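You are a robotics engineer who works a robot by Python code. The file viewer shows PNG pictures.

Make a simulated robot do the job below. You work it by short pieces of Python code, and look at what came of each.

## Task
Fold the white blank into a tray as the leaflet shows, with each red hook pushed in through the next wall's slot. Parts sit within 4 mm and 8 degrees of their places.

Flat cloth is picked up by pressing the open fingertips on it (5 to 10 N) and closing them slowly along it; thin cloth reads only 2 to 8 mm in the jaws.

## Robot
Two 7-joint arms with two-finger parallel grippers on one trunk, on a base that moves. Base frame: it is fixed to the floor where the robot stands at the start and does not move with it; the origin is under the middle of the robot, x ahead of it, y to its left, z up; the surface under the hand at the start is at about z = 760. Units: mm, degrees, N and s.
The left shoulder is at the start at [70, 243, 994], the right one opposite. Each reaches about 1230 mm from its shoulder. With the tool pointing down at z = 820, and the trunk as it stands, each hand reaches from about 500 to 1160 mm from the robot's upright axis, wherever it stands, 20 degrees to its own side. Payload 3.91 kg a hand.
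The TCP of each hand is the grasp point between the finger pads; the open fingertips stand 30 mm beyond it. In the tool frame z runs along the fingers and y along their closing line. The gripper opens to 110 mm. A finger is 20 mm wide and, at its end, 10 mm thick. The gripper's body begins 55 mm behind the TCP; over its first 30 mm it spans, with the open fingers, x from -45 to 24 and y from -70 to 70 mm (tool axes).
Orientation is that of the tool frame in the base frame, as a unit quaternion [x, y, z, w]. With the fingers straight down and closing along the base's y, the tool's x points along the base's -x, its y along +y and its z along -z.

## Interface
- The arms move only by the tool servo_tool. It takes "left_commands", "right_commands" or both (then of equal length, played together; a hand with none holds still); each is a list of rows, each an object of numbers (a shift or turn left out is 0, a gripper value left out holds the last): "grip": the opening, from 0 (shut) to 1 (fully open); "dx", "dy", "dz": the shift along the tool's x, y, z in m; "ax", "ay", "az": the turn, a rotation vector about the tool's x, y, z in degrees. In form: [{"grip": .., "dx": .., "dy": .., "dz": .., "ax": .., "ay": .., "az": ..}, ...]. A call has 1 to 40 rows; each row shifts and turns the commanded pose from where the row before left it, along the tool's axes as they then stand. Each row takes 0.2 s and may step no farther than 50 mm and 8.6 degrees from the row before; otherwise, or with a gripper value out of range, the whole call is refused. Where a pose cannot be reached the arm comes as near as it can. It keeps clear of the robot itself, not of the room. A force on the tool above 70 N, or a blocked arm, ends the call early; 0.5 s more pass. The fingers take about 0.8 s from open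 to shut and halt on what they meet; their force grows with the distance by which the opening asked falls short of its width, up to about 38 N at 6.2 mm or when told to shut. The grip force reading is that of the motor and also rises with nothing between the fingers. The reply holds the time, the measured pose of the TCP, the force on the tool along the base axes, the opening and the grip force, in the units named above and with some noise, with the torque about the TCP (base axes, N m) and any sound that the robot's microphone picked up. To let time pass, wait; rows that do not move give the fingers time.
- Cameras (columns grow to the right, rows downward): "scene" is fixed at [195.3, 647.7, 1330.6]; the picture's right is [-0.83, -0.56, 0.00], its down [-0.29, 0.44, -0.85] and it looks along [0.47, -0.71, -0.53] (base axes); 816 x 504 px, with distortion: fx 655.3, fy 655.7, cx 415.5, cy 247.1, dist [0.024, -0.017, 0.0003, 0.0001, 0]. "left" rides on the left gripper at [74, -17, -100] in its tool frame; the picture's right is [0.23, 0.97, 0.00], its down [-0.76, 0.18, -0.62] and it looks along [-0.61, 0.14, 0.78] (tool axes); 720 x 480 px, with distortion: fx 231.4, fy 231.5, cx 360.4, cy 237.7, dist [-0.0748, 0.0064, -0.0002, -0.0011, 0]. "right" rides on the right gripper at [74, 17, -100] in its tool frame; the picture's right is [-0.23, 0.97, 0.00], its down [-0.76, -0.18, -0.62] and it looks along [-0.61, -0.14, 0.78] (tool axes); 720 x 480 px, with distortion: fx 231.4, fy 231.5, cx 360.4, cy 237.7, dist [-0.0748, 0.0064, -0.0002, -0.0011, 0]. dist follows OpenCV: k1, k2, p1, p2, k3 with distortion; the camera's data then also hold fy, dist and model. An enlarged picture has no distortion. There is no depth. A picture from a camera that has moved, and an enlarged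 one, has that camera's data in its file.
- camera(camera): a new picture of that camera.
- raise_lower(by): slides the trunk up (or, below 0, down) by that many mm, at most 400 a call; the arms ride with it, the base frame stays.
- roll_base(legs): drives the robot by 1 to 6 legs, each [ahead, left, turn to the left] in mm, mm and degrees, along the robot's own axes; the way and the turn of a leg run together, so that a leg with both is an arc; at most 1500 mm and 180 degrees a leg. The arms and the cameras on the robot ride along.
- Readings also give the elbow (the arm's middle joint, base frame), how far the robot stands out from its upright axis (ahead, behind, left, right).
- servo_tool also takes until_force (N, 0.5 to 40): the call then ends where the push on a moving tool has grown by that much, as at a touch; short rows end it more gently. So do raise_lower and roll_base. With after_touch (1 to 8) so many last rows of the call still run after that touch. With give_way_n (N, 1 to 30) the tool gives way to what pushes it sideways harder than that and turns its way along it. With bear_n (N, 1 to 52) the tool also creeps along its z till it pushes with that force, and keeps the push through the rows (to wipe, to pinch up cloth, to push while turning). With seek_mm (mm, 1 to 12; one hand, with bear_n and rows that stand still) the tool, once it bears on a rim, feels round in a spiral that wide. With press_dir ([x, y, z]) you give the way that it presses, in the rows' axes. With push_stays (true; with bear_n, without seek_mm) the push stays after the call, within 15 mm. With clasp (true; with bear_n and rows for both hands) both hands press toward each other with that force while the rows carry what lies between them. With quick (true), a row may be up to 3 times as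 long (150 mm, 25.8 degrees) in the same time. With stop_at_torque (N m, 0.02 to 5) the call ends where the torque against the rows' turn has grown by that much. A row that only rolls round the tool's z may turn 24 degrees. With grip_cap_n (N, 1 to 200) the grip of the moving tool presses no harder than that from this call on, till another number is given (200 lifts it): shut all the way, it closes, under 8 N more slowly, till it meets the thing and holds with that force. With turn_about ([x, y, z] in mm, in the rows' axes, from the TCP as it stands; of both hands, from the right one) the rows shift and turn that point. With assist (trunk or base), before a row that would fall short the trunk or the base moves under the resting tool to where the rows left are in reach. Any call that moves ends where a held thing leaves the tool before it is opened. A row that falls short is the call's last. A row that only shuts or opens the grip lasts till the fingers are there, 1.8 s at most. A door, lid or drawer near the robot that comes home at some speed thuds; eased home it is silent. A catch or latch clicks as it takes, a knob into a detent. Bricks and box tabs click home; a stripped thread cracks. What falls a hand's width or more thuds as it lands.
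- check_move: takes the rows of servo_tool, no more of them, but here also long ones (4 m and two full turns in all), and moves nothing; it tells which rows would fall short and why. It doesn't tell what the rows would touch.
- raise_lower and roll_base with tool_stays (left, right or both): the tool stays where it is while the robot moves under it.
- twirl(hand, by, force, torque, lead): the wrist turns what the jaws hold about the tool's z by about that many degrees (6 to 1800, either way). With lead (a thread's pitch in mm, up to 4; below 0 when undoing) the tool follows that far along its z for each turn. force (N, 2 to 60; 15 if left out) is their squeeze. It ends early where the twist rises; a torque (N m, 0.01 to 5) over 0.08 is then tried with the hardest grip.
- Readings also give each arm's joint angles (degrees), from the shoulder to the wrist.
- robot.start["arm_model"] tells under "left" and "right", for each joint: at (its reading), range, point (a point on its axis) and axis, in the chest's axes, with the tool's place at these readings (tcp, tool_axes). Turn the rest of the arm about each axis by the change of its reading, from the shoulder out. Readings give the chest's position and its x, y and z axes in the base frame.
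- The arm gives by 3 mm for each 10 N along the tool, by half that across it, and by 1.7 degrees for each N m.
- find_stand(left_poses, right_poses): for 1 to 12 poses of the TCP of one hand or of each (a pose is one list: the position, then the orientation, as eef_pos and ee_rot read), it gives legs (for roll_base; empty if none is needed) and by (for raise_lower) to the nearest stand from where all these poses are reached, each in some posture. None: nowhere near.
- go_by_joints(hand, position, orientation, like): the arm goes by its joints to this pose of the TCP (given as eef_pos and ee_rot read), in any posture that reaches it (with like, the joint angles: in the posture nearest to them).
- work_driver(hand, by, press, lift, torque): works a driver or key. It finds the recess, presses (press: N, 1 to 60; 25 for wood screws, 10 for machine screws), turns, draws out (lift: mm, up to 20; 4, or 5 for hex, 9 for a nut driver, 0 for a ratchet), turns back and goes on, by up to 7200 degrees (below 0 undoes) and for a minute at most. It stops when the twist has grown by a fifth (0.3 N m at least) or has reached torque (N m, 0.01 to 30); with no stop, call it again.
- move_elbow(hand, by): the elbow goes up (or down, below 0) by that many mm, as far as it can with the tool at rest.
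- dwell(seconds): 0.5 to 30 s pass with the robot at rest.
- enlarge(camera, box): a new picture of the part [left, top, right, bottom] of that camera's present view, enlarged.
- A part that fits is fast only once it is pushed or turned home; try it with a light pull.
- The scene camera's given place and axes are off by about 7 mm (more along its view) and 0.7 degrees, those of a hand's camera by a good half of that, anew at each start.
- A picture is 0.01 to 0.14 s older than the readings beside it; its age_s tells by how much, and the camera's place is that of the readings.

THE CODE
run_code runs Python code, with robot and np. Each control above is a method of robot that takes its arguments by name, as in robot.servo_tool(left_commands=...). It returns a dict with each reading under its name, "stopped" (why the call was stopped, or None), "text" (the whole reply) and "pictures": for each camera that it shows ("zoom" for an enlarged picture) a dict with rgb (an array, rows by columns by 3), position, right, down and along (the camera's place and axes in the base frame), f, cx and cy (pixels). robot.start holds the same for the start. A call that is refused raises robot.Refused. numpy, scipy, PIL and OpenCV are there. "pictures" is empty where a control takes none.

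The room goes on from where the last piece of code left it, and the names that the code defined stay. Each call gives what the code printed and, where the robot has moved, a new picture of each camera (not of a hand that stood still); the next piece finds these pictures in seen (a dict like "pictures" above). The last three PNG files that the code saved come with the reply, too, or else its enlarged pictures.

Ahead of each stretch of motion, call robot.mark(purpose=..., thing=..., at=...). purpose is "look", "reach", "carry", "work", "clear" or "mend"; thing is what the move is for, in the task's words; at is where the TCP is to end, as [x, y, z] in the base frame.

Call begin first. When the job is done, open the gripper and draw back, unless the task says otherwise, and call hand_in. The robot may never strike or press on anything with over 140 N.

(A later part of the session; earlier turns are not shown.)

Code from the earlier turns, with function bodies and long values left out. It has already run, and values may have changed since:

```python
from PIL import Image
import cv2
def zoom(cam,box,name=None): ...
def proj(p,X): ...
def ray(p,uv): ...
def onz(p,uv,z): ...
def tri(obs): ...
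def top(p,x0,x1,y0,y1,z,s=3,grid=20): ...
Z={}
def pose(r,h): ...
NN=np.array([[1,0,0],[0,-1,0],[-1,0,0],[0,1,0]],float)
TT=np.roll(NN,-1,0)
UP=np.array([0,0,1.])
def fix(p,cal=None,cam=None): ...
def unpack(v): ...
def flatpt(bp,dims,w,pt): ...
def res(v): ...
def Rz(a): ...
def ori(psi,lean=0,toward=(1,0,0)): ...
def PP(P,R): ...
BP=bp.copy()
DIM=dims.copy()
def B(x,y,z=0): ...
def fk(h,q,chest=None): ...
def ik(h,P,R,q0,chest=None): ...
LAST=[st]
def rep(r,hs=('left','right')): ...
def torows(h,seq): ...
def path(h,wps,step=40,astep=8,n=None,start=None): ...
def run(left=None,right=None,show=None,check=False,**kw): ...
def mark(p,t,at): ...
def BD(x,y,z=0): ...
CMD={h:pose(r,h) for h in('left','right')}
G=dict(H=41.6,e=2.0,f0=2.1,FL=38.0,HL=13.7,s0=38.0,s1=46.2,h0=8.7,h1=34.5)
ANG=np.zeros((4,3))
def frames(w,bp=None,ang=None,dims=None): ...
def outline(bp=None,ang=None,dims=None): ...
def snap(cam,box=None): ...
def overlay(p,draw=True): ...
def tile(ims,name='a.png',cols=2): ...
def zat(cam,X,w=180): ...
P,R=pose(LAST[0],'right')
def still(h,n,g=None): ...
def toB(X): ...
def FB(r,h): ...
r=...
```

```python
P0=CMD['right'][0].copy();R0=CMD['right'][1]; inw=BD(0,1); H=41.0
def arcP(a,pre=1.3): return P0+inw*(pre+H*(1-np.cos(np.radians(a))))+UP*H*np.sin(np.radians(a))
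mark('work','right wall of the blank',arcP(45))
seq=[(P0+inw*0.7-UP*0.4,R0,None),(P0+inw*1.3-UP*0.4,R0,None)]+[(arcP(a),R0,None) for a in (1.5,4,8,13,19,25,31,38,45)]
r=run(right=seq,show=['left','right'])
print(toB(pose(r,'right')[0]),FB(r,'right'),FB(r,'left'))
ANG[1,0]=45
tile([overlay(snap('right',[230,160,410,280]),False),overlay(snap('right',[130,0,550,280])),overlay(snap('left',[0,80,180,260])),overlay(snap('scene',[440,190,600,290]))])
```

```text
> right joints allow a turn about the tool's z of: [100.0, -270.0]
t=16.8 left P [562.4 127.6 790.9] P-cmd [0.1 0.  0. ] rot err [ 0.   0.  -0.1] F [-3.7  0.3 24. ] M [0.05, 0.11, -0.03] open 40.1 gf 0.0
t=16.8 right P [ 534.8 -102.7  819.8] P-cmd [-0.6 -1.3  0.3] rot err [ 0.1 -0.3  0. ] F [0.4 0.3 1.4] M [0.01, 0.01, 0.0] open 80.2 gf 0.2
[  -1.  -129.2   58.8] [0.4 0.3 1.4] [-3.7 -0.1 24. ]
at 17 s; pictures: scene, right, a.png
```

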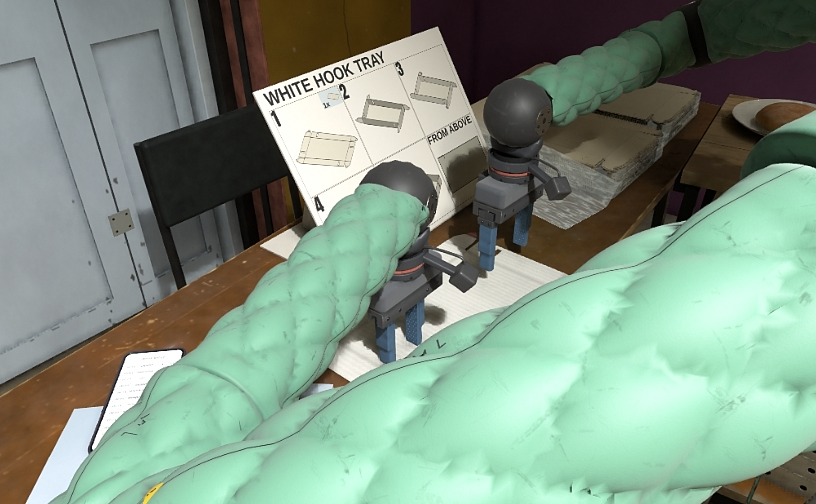

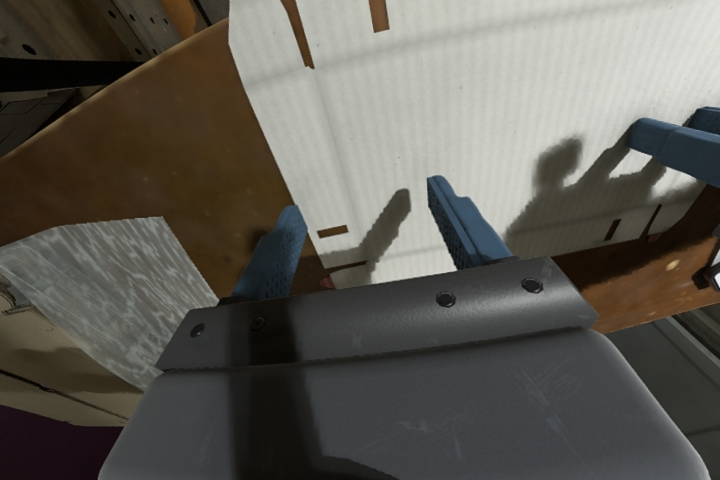

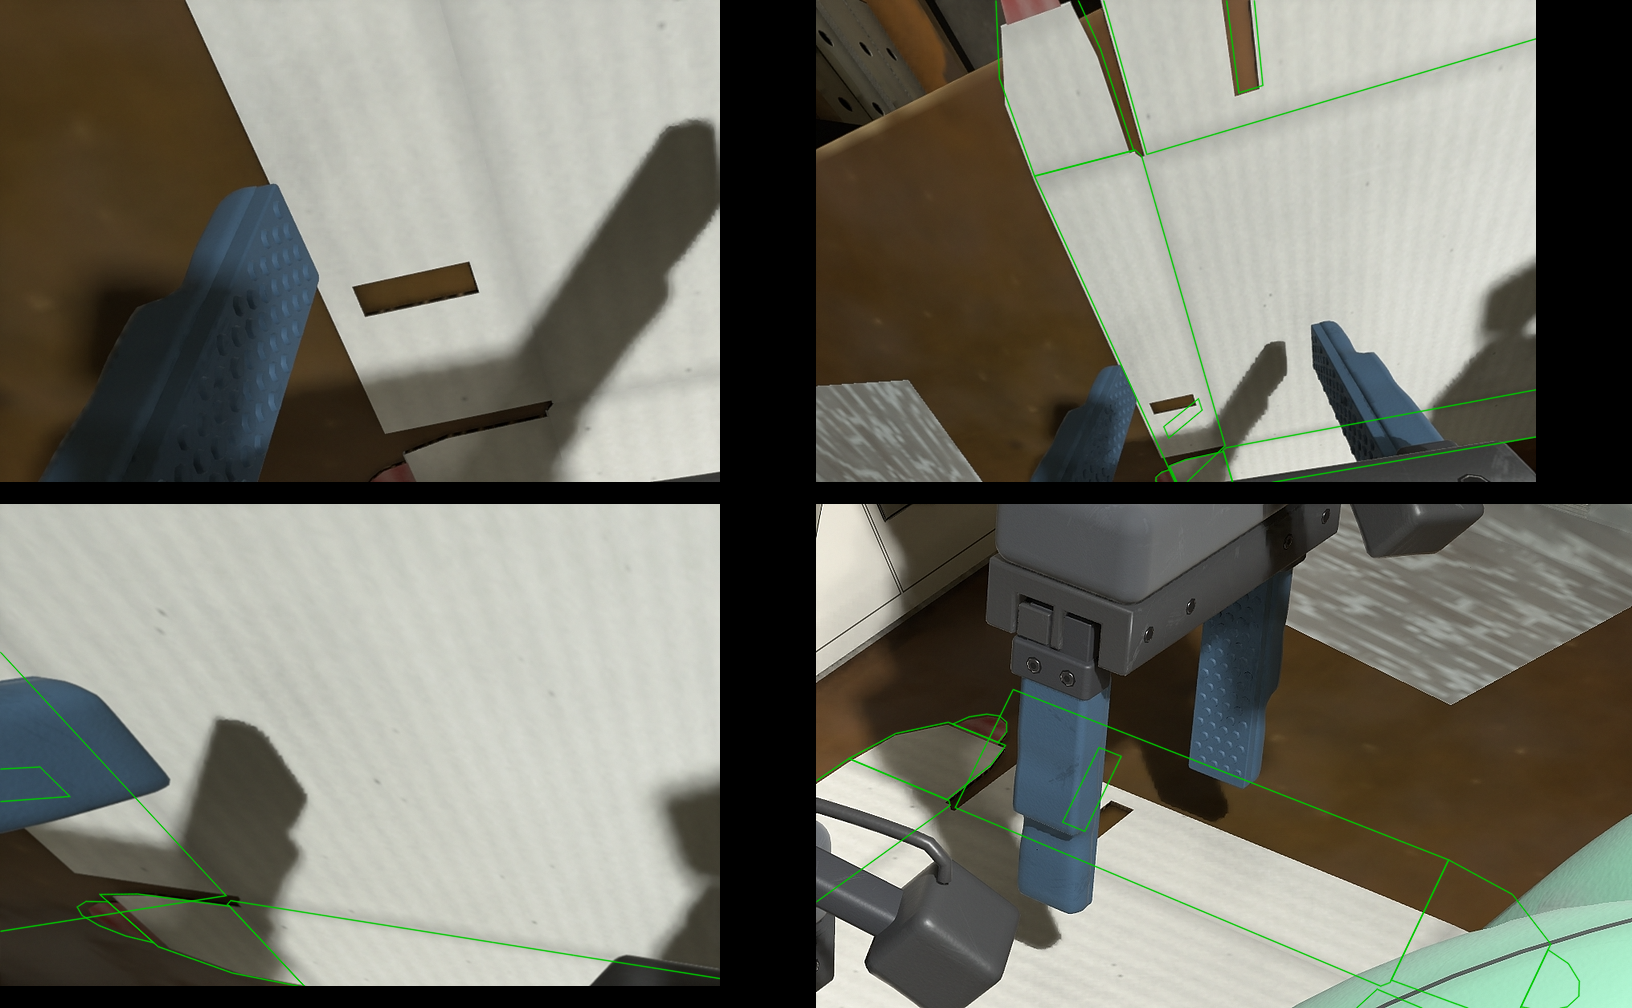

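```python
ANG[1,0]=0
tile([overlay(snap('right',[290,200,410,290])),overlay(snap('right',[200,0,380,120])),overlay(snap('left',[0,160,120,240])),overlay(snap('scene',[450,215,580,295]))])
```

```text
at 17 s; pictures: a.png
```

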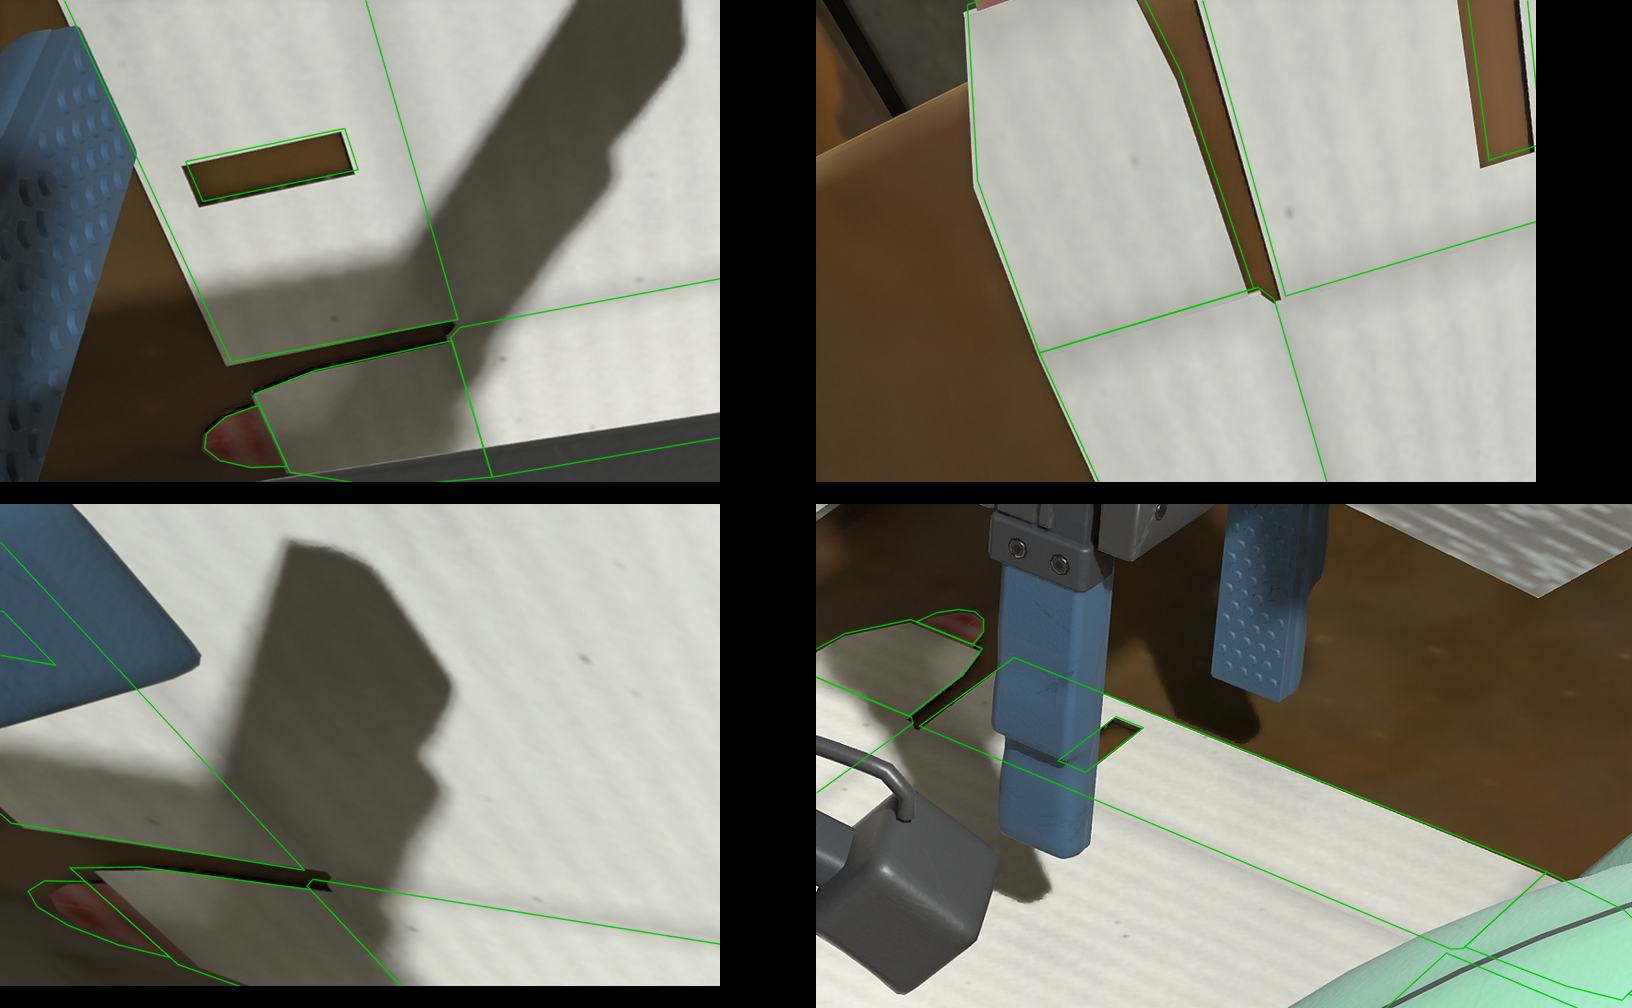

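```python
mark('mend','right wall of the blank',B(0,-146,29))
R0=ori(BP[3],1.8,BD(0,-1))
r=run(right=path('right',[(B(0,-144,42),R0),(B(0,-146,32),R0)],step=12)+[(B(0,-146,z),R0,None) for z in(30.5,29,28,28,28,28)])
print(toB(pose(r,'right')[0]),FB(r,'right'))
tile([overlay(snap('right',[250,180,370,260]),False),overlay(snap('scene',[470,230,560,290]),False)])
```

```text
> right joints allow a turn about the tool's z of: [110.0, -280.0]
t=18.7 right P [ 534.3 -120.2  791.8] P-cmd [ 0.3 -0.7  2.8] rot err [-0.6 -0.2  0.2] F [ 4.  -1.7  4.7] M [-0.31, -0.04, 0.22] open 80.3 gf 0.4
[   0.4 -146.6   30.8] [ 4.2 -1.3  4.7]
at 19 s; pictures: scene, right, a.png
```

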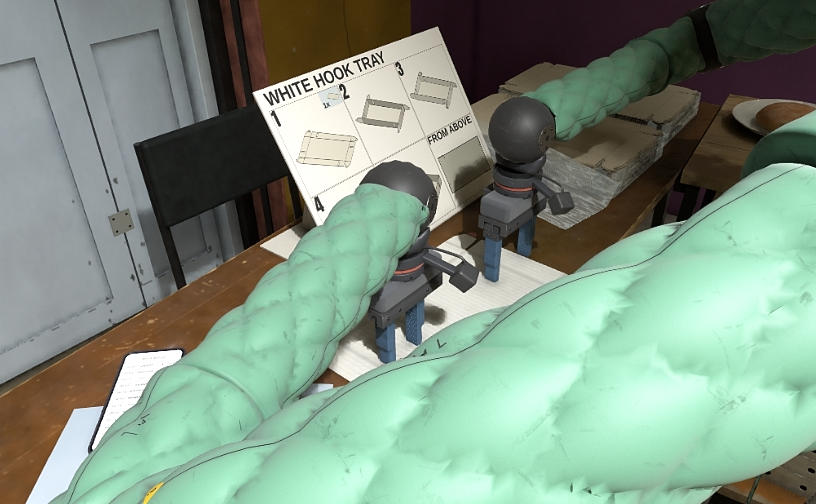

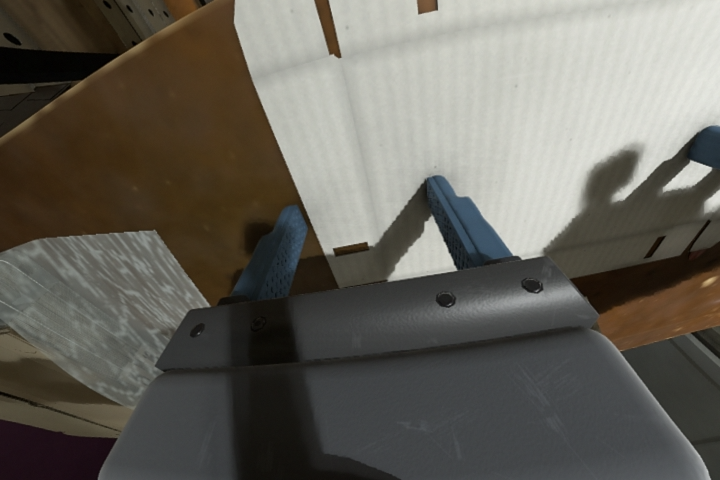

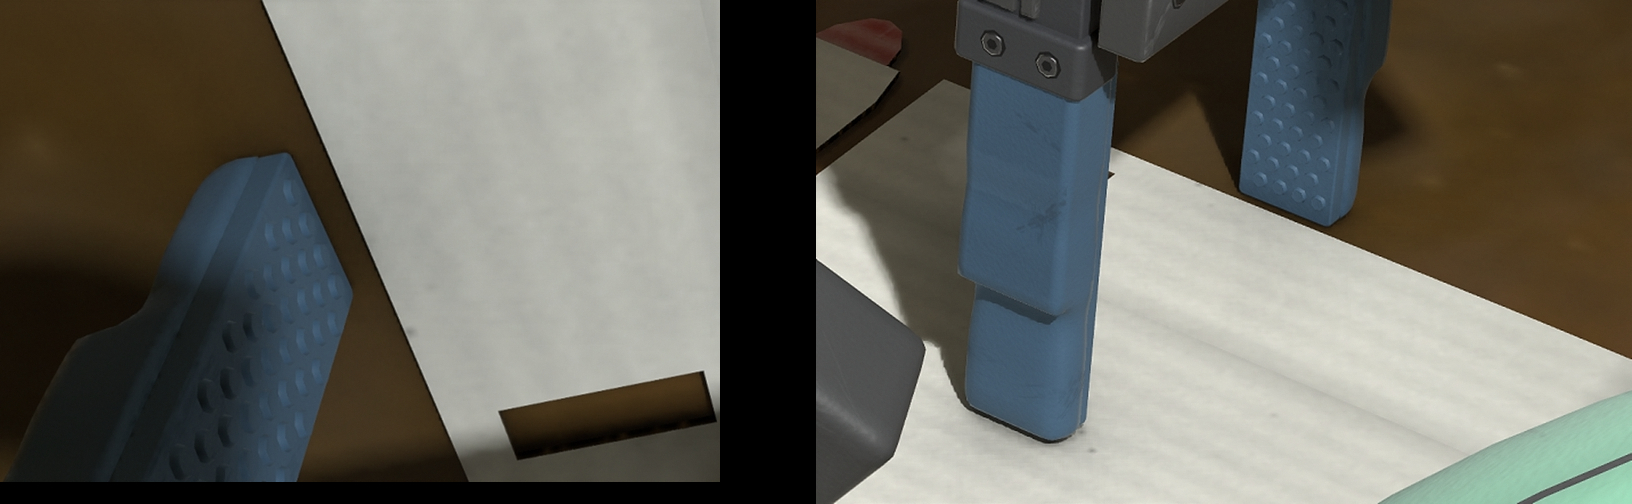

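```python
mark('work','right wall of the blank',B(0,-138,36))
r=run(right=[(B(0,y,28.2),R0,None) for y in(-144,-142,-140.5,-139.5,-138.5,-138.5,-138.5,-138.5)],show=['left','right'])
print(toB(pose(r,'right')[0]),FB(r,'right'),FB(r,'left'))
i1=[overlay(snap('right',[250,180,370,260]),False),overlay(snap('scene',[490,235,560,280]),False)]
tile(i1)
```

```text
> right joints allow a turn about the tool's z of: [110.0, -270.0]
t=20.4 left P [562.5 127.6 790.9] P-cmd [0.2 0.  0. ] rot err [-0.1 -0.1 -0.1] F [-3.2  1.9 23.9] M [0.01, 0.12, 0.02] open 40.1 gf 0.1
t=20.4 right P [ 534.4 -115.   790.2] P-cmd [-0.4 -2.9  1. ] rot err [-0.9  0.  -0.2] F [-1.9 -4.8  4.8] M [-0.4, 0.08, 0.0] open 80.7 gf 3.1
[  -0.1 -141.5   29.2] [-1.4 -5.   4.8] [-3.4  1.6 23.9]
at 20 s; pictures: scene, right, a.png
```

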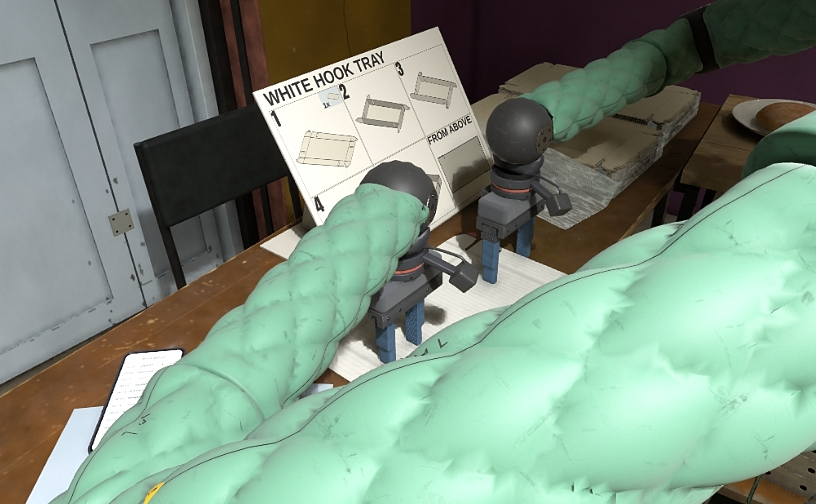

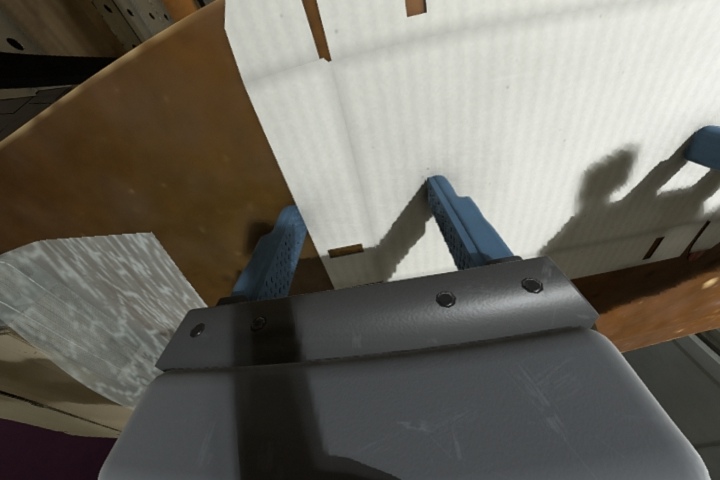

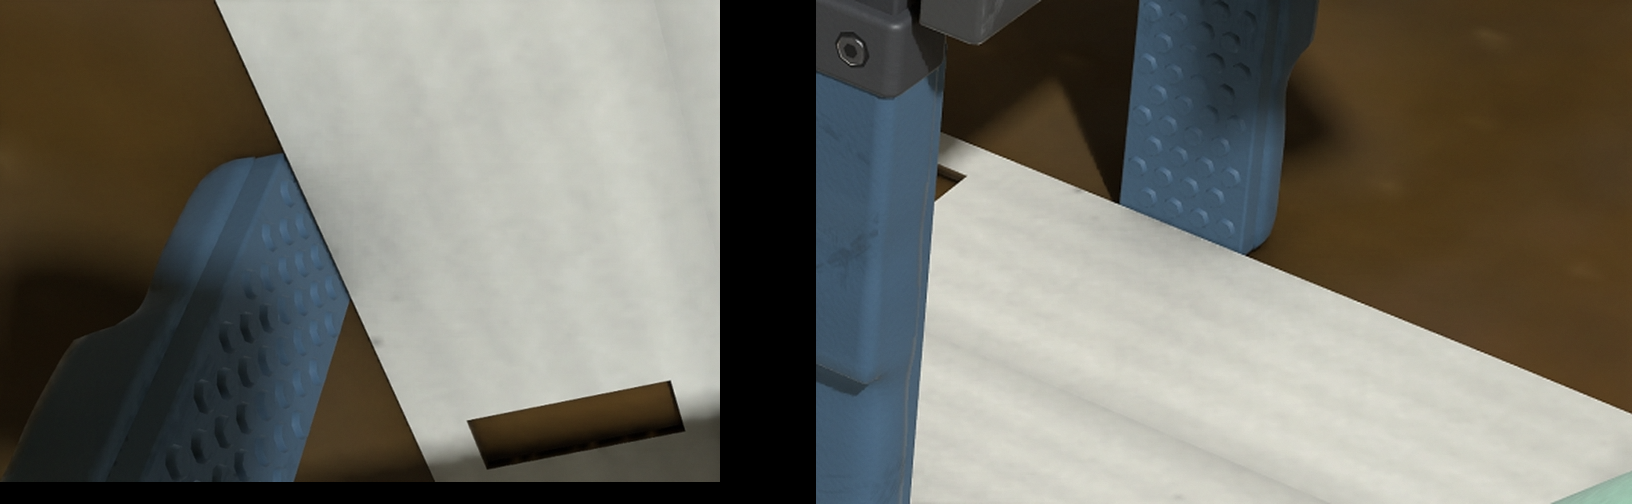

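```python
P0=CMD['right'][0].copy()
seq=[(P0+inw*1.5,R0,None),(P0+inw*1.5+UP*1,R0,None)]+[(arcP(a,1.5)+UP*1,R0,None) for a in (2,5,9,14,19,24,30)]
mark('work','right wall of the blank',seq[-1][0])
r=run(right=seq,bear_n=9,press_dir=[0,1,0],show=['left','right'])
print(toB(pose(r,'right')[0]),FB(r,'right'),FB(r,'left'))
ANG[1,0]=30
tile([overlay(snap('right',[250,180,370,260]),False),overlay(snap('scene',[450,205,580,285]))])
```

```text
> right joints allow a turn about the tool's z of: [100.0, -270.0]
t=22.6 left P [562.6 127.8 790.9] P-cmd [0.3 0.2 0. ] rot err [-0.1 -0.1 -0.1] F [-2.2  1.7 24.2] M [-0.02, 0.11, -0.01] open 40.1 gf 0.1
t=22.6 right P [ 535.3 -109.7  810.8] P-cmd [-0.2 -4.6  0.1] rot err [-0.5 -0.1 -0.2] F [-1.5 -4.5  1.4] M [-0.18, 0.05, -0.06] open 80.6 gf 2.6
[   0.3 -136.1   49.8] [-1.  -4.6  1.4] [-2.4  1.5 24.2]
at 23 s; pictures: scene, right, a.png
```

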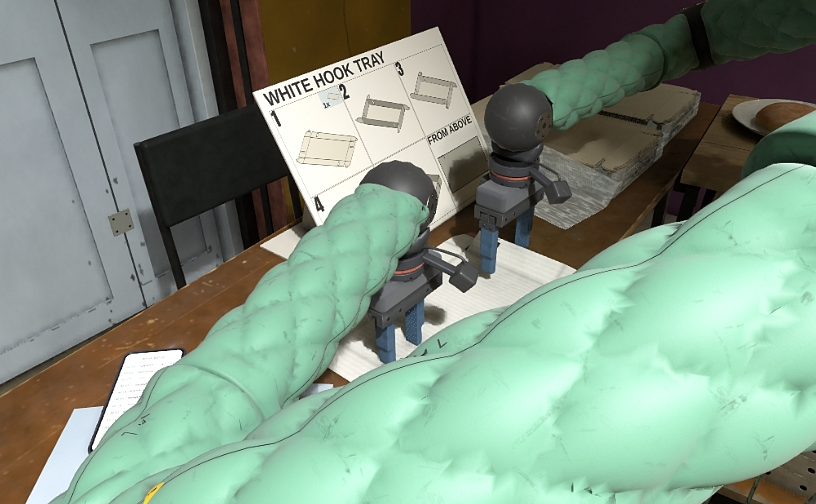

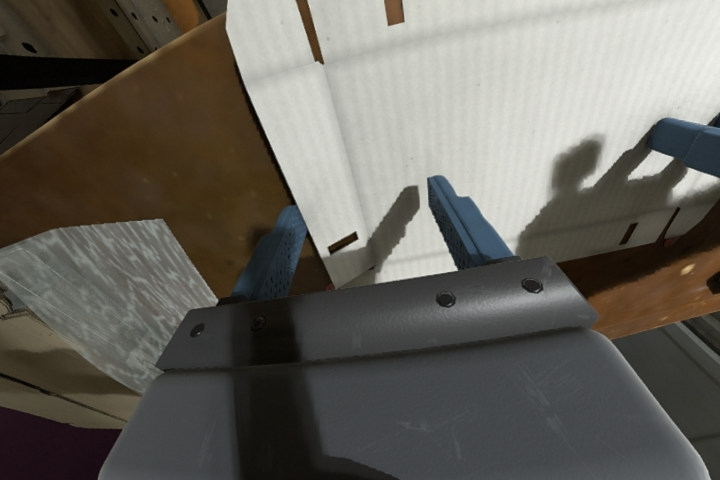

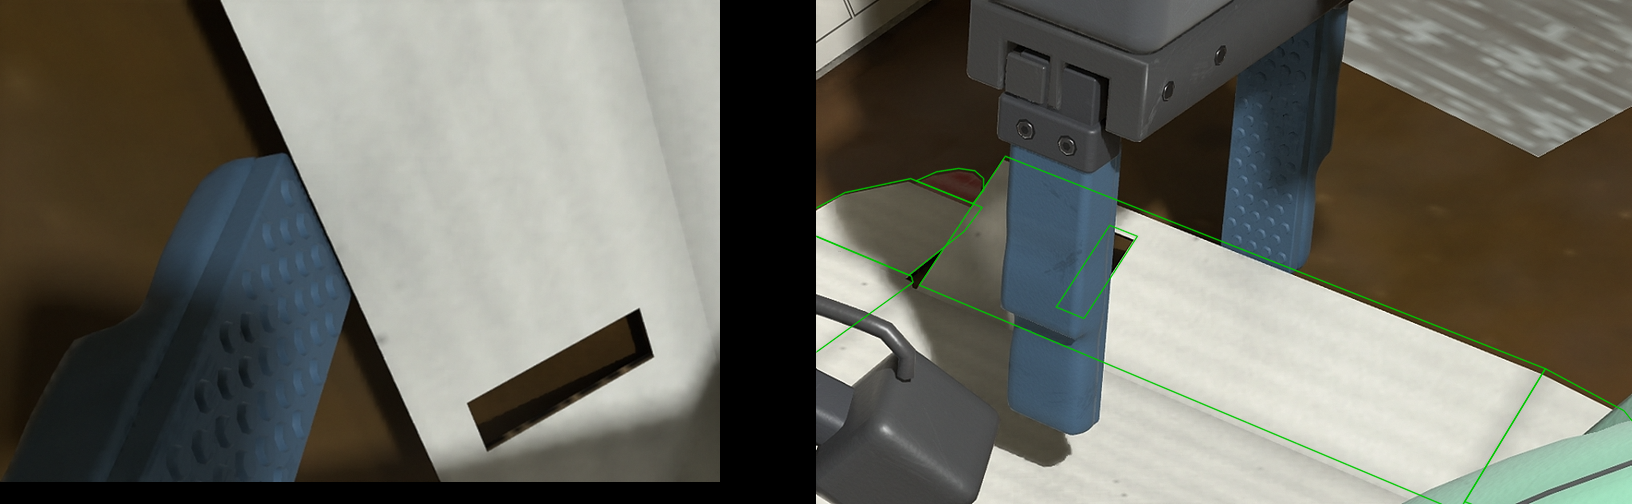

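```python
mark('work','right wall of the blank',B(0,-95,58))
seq=[(B(0,y,z),R0,None) for y,z in((-132,53),(-127,57),(-120,59),(-112,59),(-104,58),(-98,58),(-95,58),(-95,58),(-95,58))]
r=run(right=seq); print(toB(pose(r,'right')[0]),FB(r,'right'))
ANG[1,0]=100
i1=[overlay(snap('right',[200,0,440,160])),overlay(snap('scene',[450,205,580,285]))]
r=run(right=[(B(0,y,58),R0,None) for y in(-103,-113,-118)]); print(toB(pose(r,'right')[0]),FB(r,'right'))
ANG[1,0]=90
Z['t1']=snap('right',[220,0,520,200]);Z['t2']=snap('scene',[450,205,580,285])
tile(i1+[overlay(Z['t1']),overlay(Z['t2'])])
```

```text
> right joints allow a turn about the tool's z of: [100.0, -270.0]
t=24.5 right P [539.5 -66.1 819.2] P-cmd [0.1 2.7 0.2] rot err [-0.2 -0.2  0. ] F [ 0.1 -0.8 -0.3] M [-0.01, 0.0, 0.0] open 80.1 gf 0.6
[ -0.2 -92.3  58.2] [ 0.2 -0.8 -0.3]
  > right joints allow a turn about the tool's z of: [100.0, -270.0]
t=25.5 right P [537.4 -89.7 818.4] P-cmd [ 0.5  2.  -0.6] rot err [ 0.  -0.2 -0.1] F [ 0.2 -0.8  0. ] M [-0.01, 0.01, 0.03] open 80.0 gf 0.4
[   0.2 -116.    57.4] [ 0.3 -0.8  0. ]
at 26 s; pictures: scene, right, a.png
```

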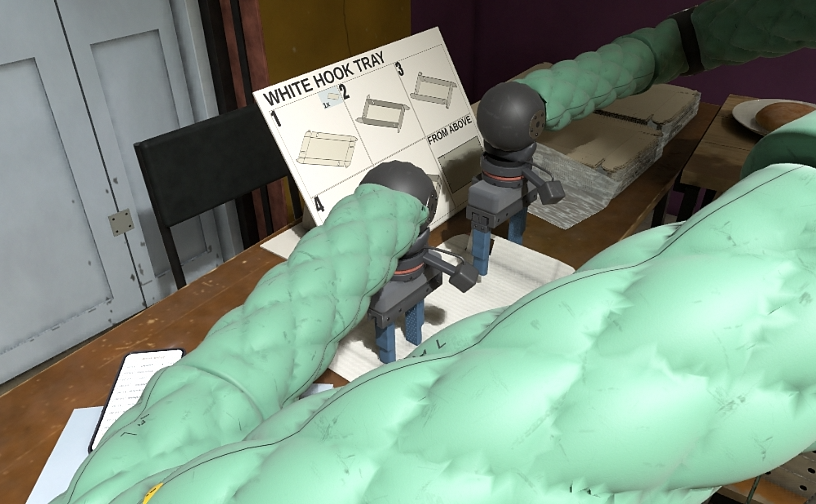

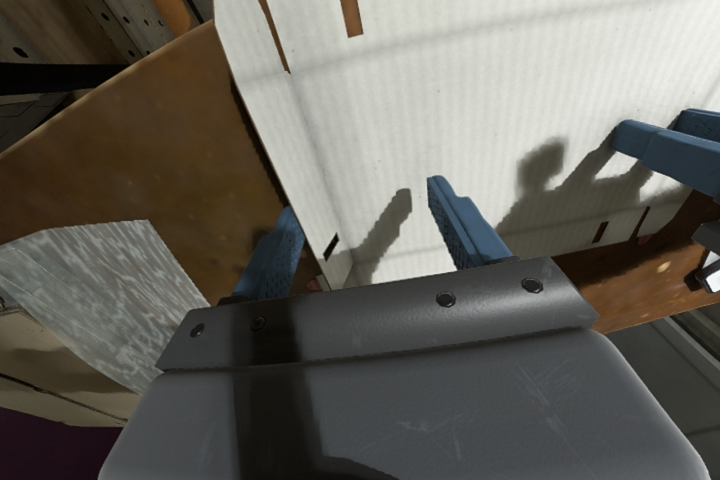

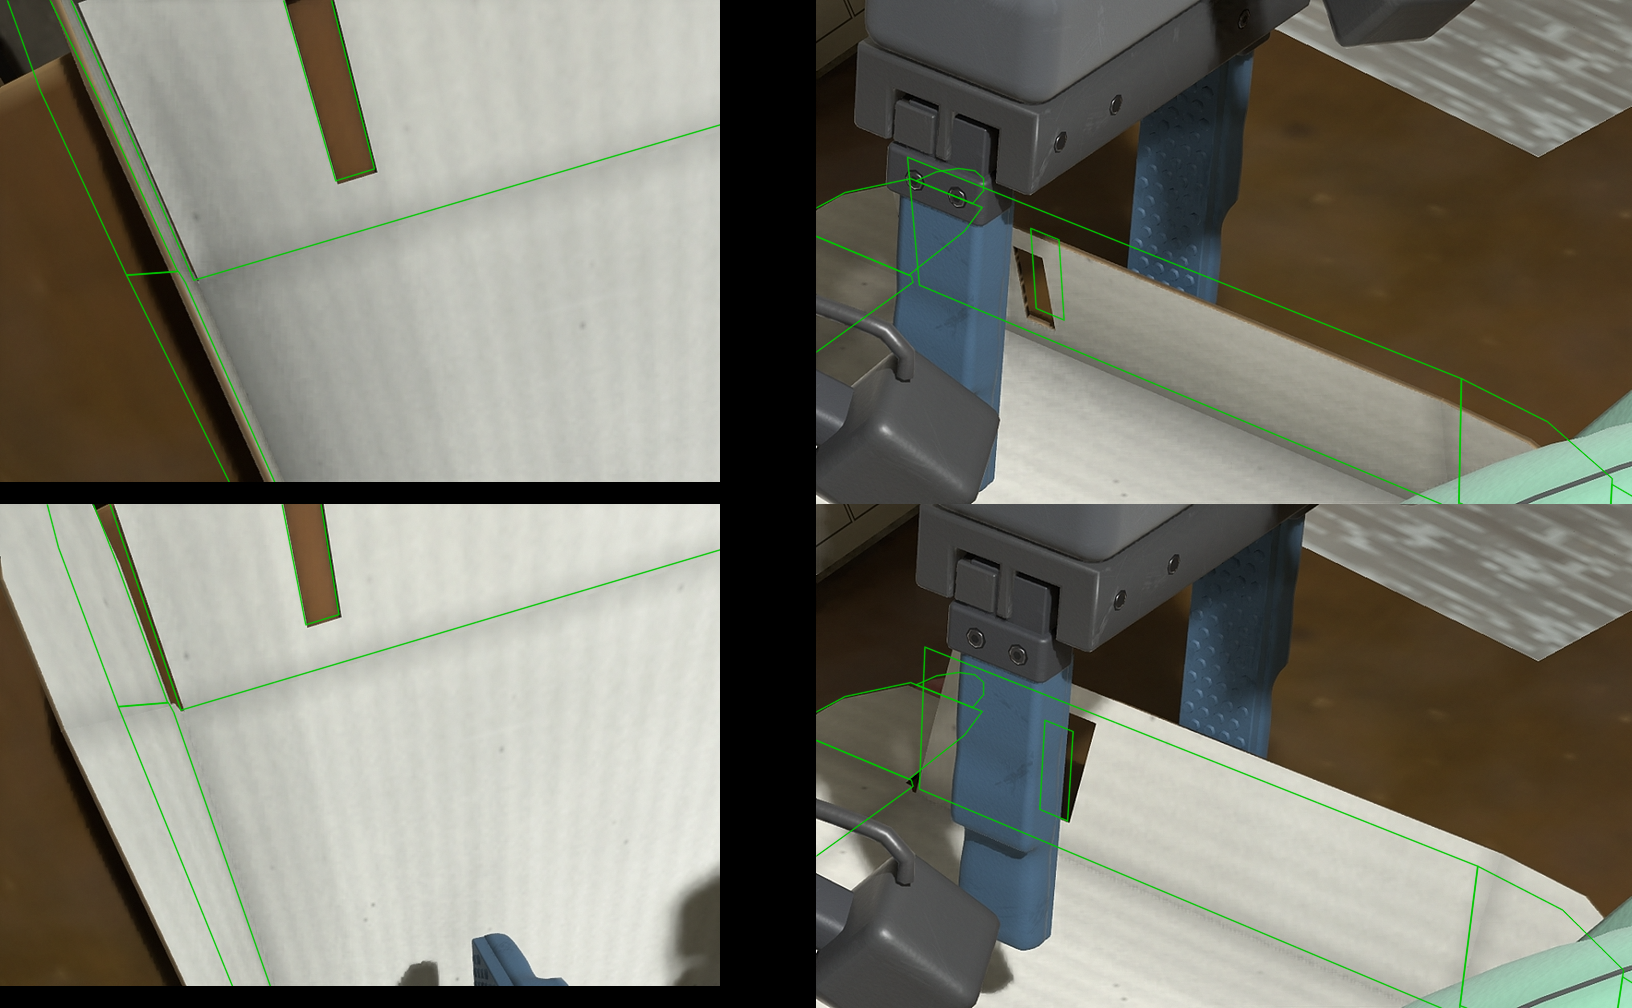

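```python
CMD['right']=(CMD['right'][0]+BD(0,2.3),R0)
mark('look','right wall of the blank',B(0,-134,48))
r=run(right=[(B(0,y,z),R0,None) for y,z in((-124,54),(-131,50),(-134,48))]); print(toB(pose(r,'right')[0]),FB(r,'right'))
ANG[1,0]=60
Z['t1']=snap('right',[180,0,480,200]);Z['t2']=snap('scene',[450,205,580,285])
tile([overlay(Z['t1']),overlay(Z['t2'])])
```

```text
> right joints allow a turn about the tool's z of: [100.0, -270.0]
t=26.7 right P [ 536.1 -108.8  808.3] P-cmd [ 0.9 -1.2 -0.7] rot err [ 0.  -0.3  0.1] F [ 1.4 -0.1  0.1] M [0.01, 0.01, -0.04] open 80.0 gf 0.0
[   1.  -135.1   47.3] [1.4 0.  0.1]
at 27 s; pictures: scene, right, a.png
```

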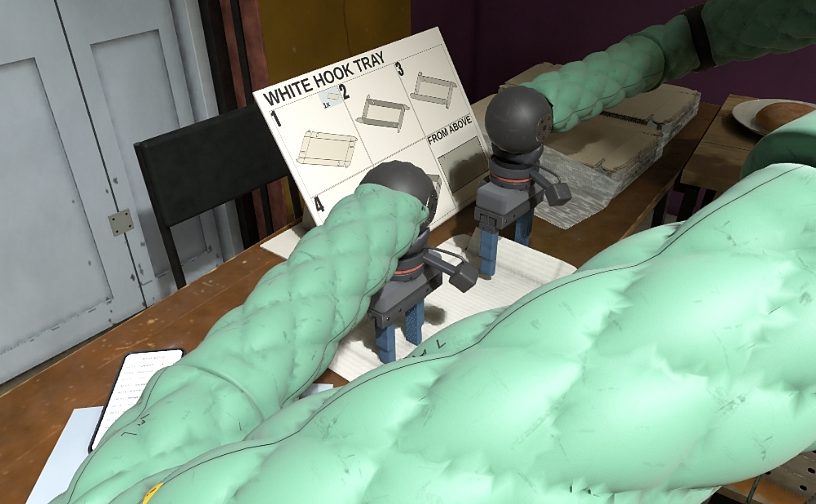

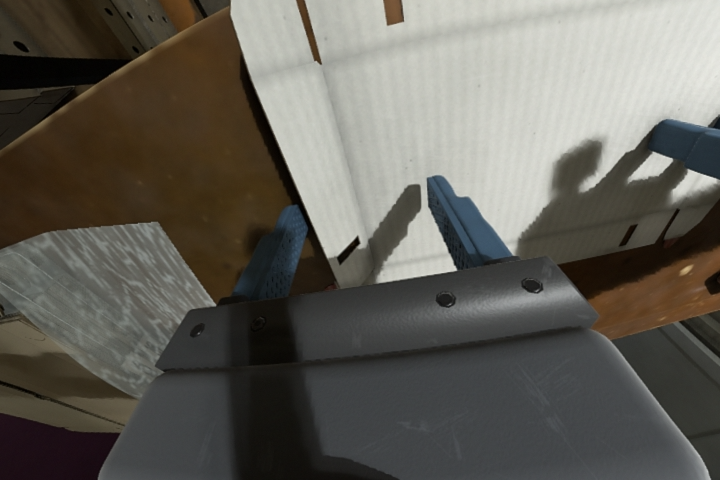

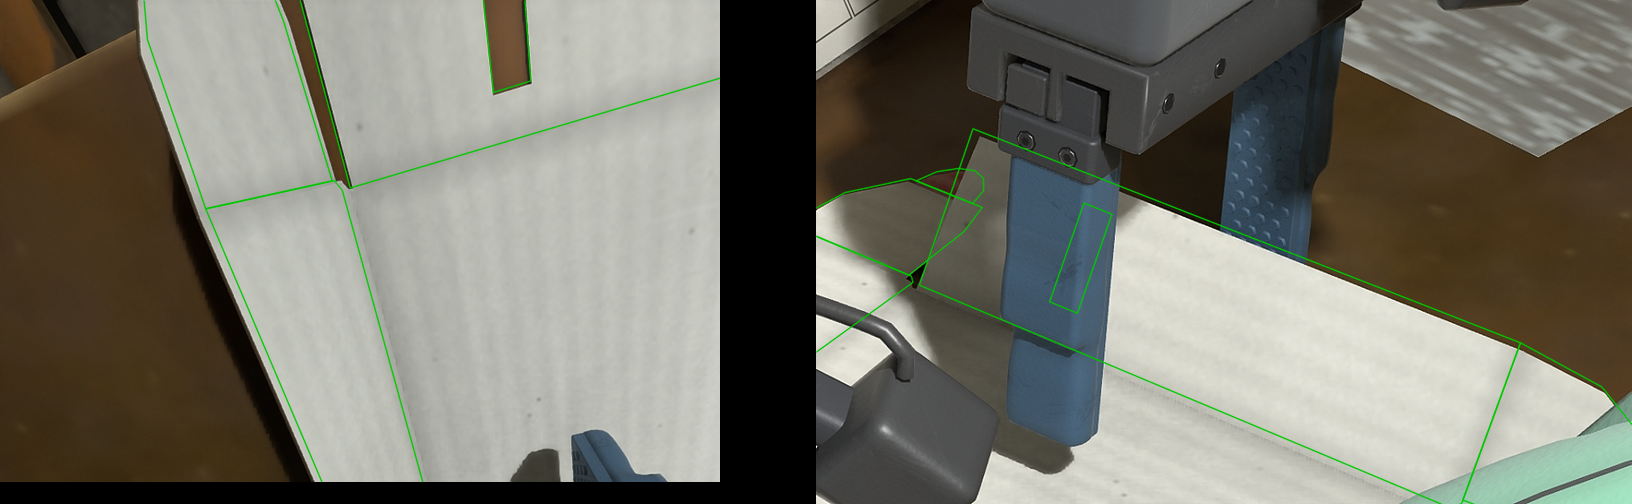

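```python
def wallpush(a,rad=28,opening=80):
    a=np.radians(a); return (-141.2-rad*np.cos(a)-1.0*np.sin(a)+opening/2-0.9, 30.3+rad*np.sin(a)-1.0*np.cos(a))
mark('work','right wall of the blank',B(0,*wallpush(150)))
seq=[(B(0,y,z),R0,None) for y,z in[(-124,53),(-112,57)]+[wallpush(a) for a in(92,110,125,138,146,150,150,150)]]
r=run(right=seq); print(toB(pose(r,'right')[0]),FB(r,'right'))
ANG[1,0]=150
i1=[overlay(snap('right',[200,0,440,160])),overlay(snap('scene',[450,205,580,285]))]
r=run(right=[(B(0,y,z),R0,None) for y,z in[wallpush(135,32),wallpush(110,31),(-105,60),(-118,58),(-126,56)]]); print(toB(pose(r,'right')[0]),FB(r,'right'))
ANG[1,0]=80
Z['t1']=snap('right',[200,0,500,200]);Z['t2']=snap('scene',[450,205,580,285])
tile(i1+[overlay(Z['t1']),overlay(Z['t2'])])
```

```text
> right joints allow a turn about the tool's z of: [100.0, -270.0]
t=28.8 right P [540.  -55.3 811.9] P-cmd [-1.1 -3.   5.7] rot err [-1.6 -0.  -0.2] F [ -6.1 -10.   15.8] M [-0.93, 0.19, -0.14] open 81.6 gf 4.5
[ -0.8 -81.5  50.9] [ -5.  -10.6  15.8]
  > right joints allow a turn about the tool's z of: [100.0, -270.0]
t=30.6 right P [ 534.7 -101.5  816.8] P-cmd [-1.4 -1.9 -0.2] rot err [-0.1 -0.2  0.1] F [-0.2 -0.7  0.7] M [-0.04, 0.01, 0.03] open 80.1 gf 0.1
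[  -1.2 -128.    55.8] [-0.1 -0.7  0.7]
at 31 s; pictures: scene, right, a.png
```

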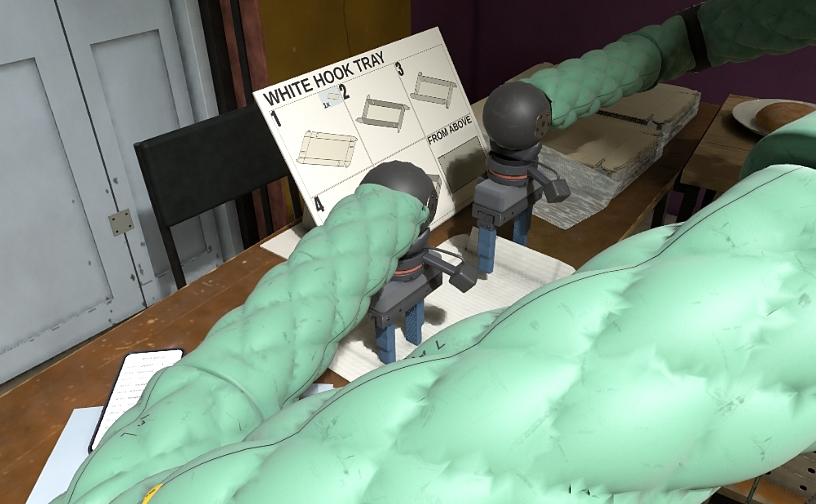

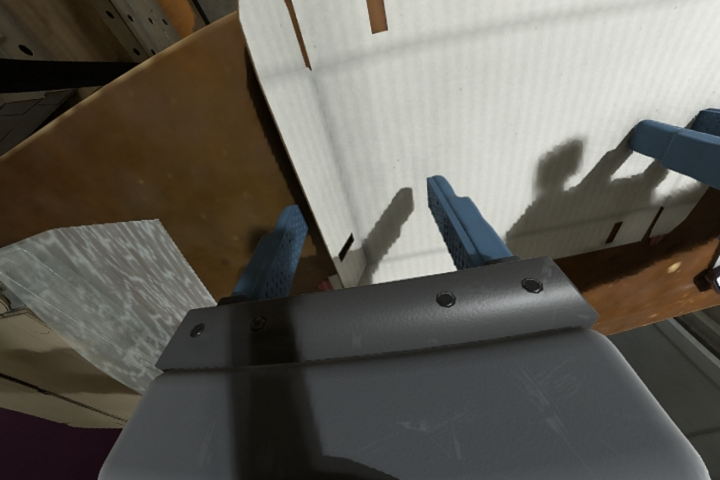

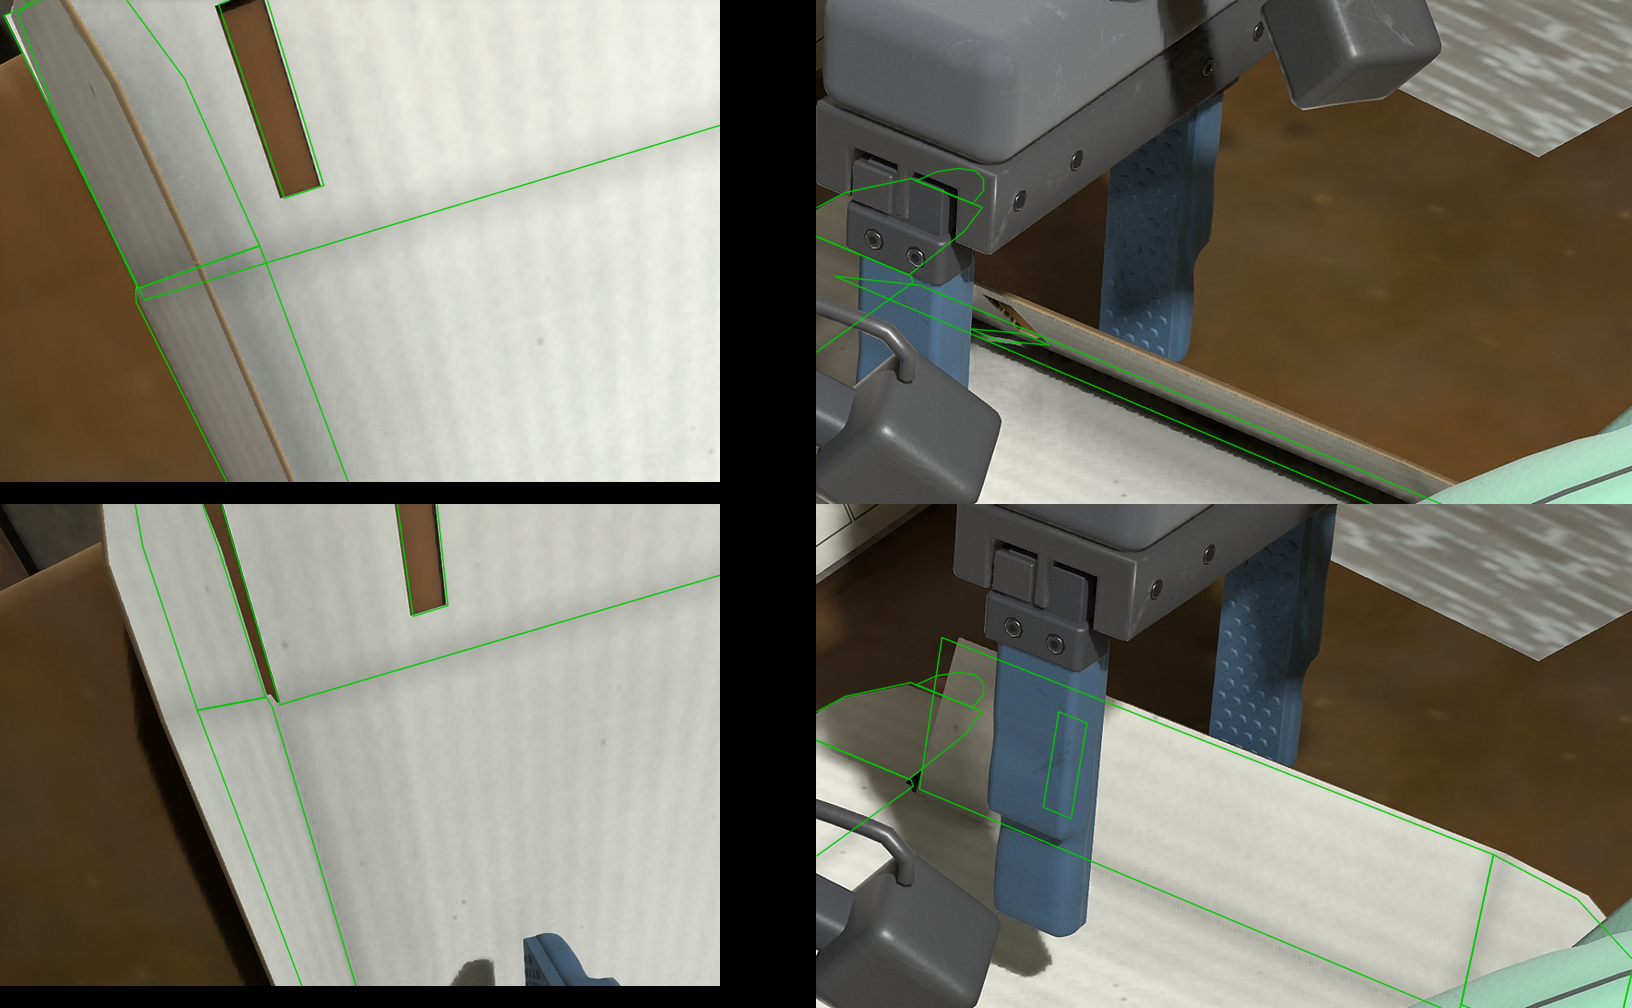

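```python
def topB(p,x0,x1,y0,y1,z,s=6,grid=10):
    p=fix(p); xs=np.arange(x1,x0,-1/s); ys=np.arange(y1,y0,-1/s)
    X,Y=np.meshgrid(xs,ys,indexing='ij')
    W=Rz(BP[3]).apply(np.stack([X,Y,np.full_like(X,z)],-1).reshape(-1,3))+BP[:3]
    uv=proj(p,W).astype(np.float32).reshape(X.shape+(2,))
    im=cv2.remap(p['rgb'],uv[...,0],uv[...,1],cv2.INTER_CUBIC); o=im.copy()
    for x in range(int(np.ceil(x0/grid))*grid,int(x1),grid):
        r=int(round((x1-x)*s)); cv2.line(o,(0,r),(im.shape[1],r),(0,160,255),1)
        for q in(im,o): cv2.putText(q,str(x),(2,r-2),0,0.4,(0,255,0),1)
    for y in range(int(np.ceil(y0/grid))*grid,int(y1),grid):
        c=int(round((y1-y)*s)); cv2.line(o,(c,0),(c,im.shape[0]),(0,160,255),1)
        for q in(im,o): cv2.putText(q,str(y),(c+2,12),0,0.4,(0,255,0),1)
    return cv2.addWeighted(im,0.7,o,0.3,0)
ANG[1,0]=66
tile([topB(Z['NR'],-145,-95,-200,0,-0.5),topB(snap('right',[100,0,400,200]),-145,-95,-250,-50,-1.5),overlay(Z['t1'])],cols=1)
```

```text
at 31 s; pictures: a.png
```

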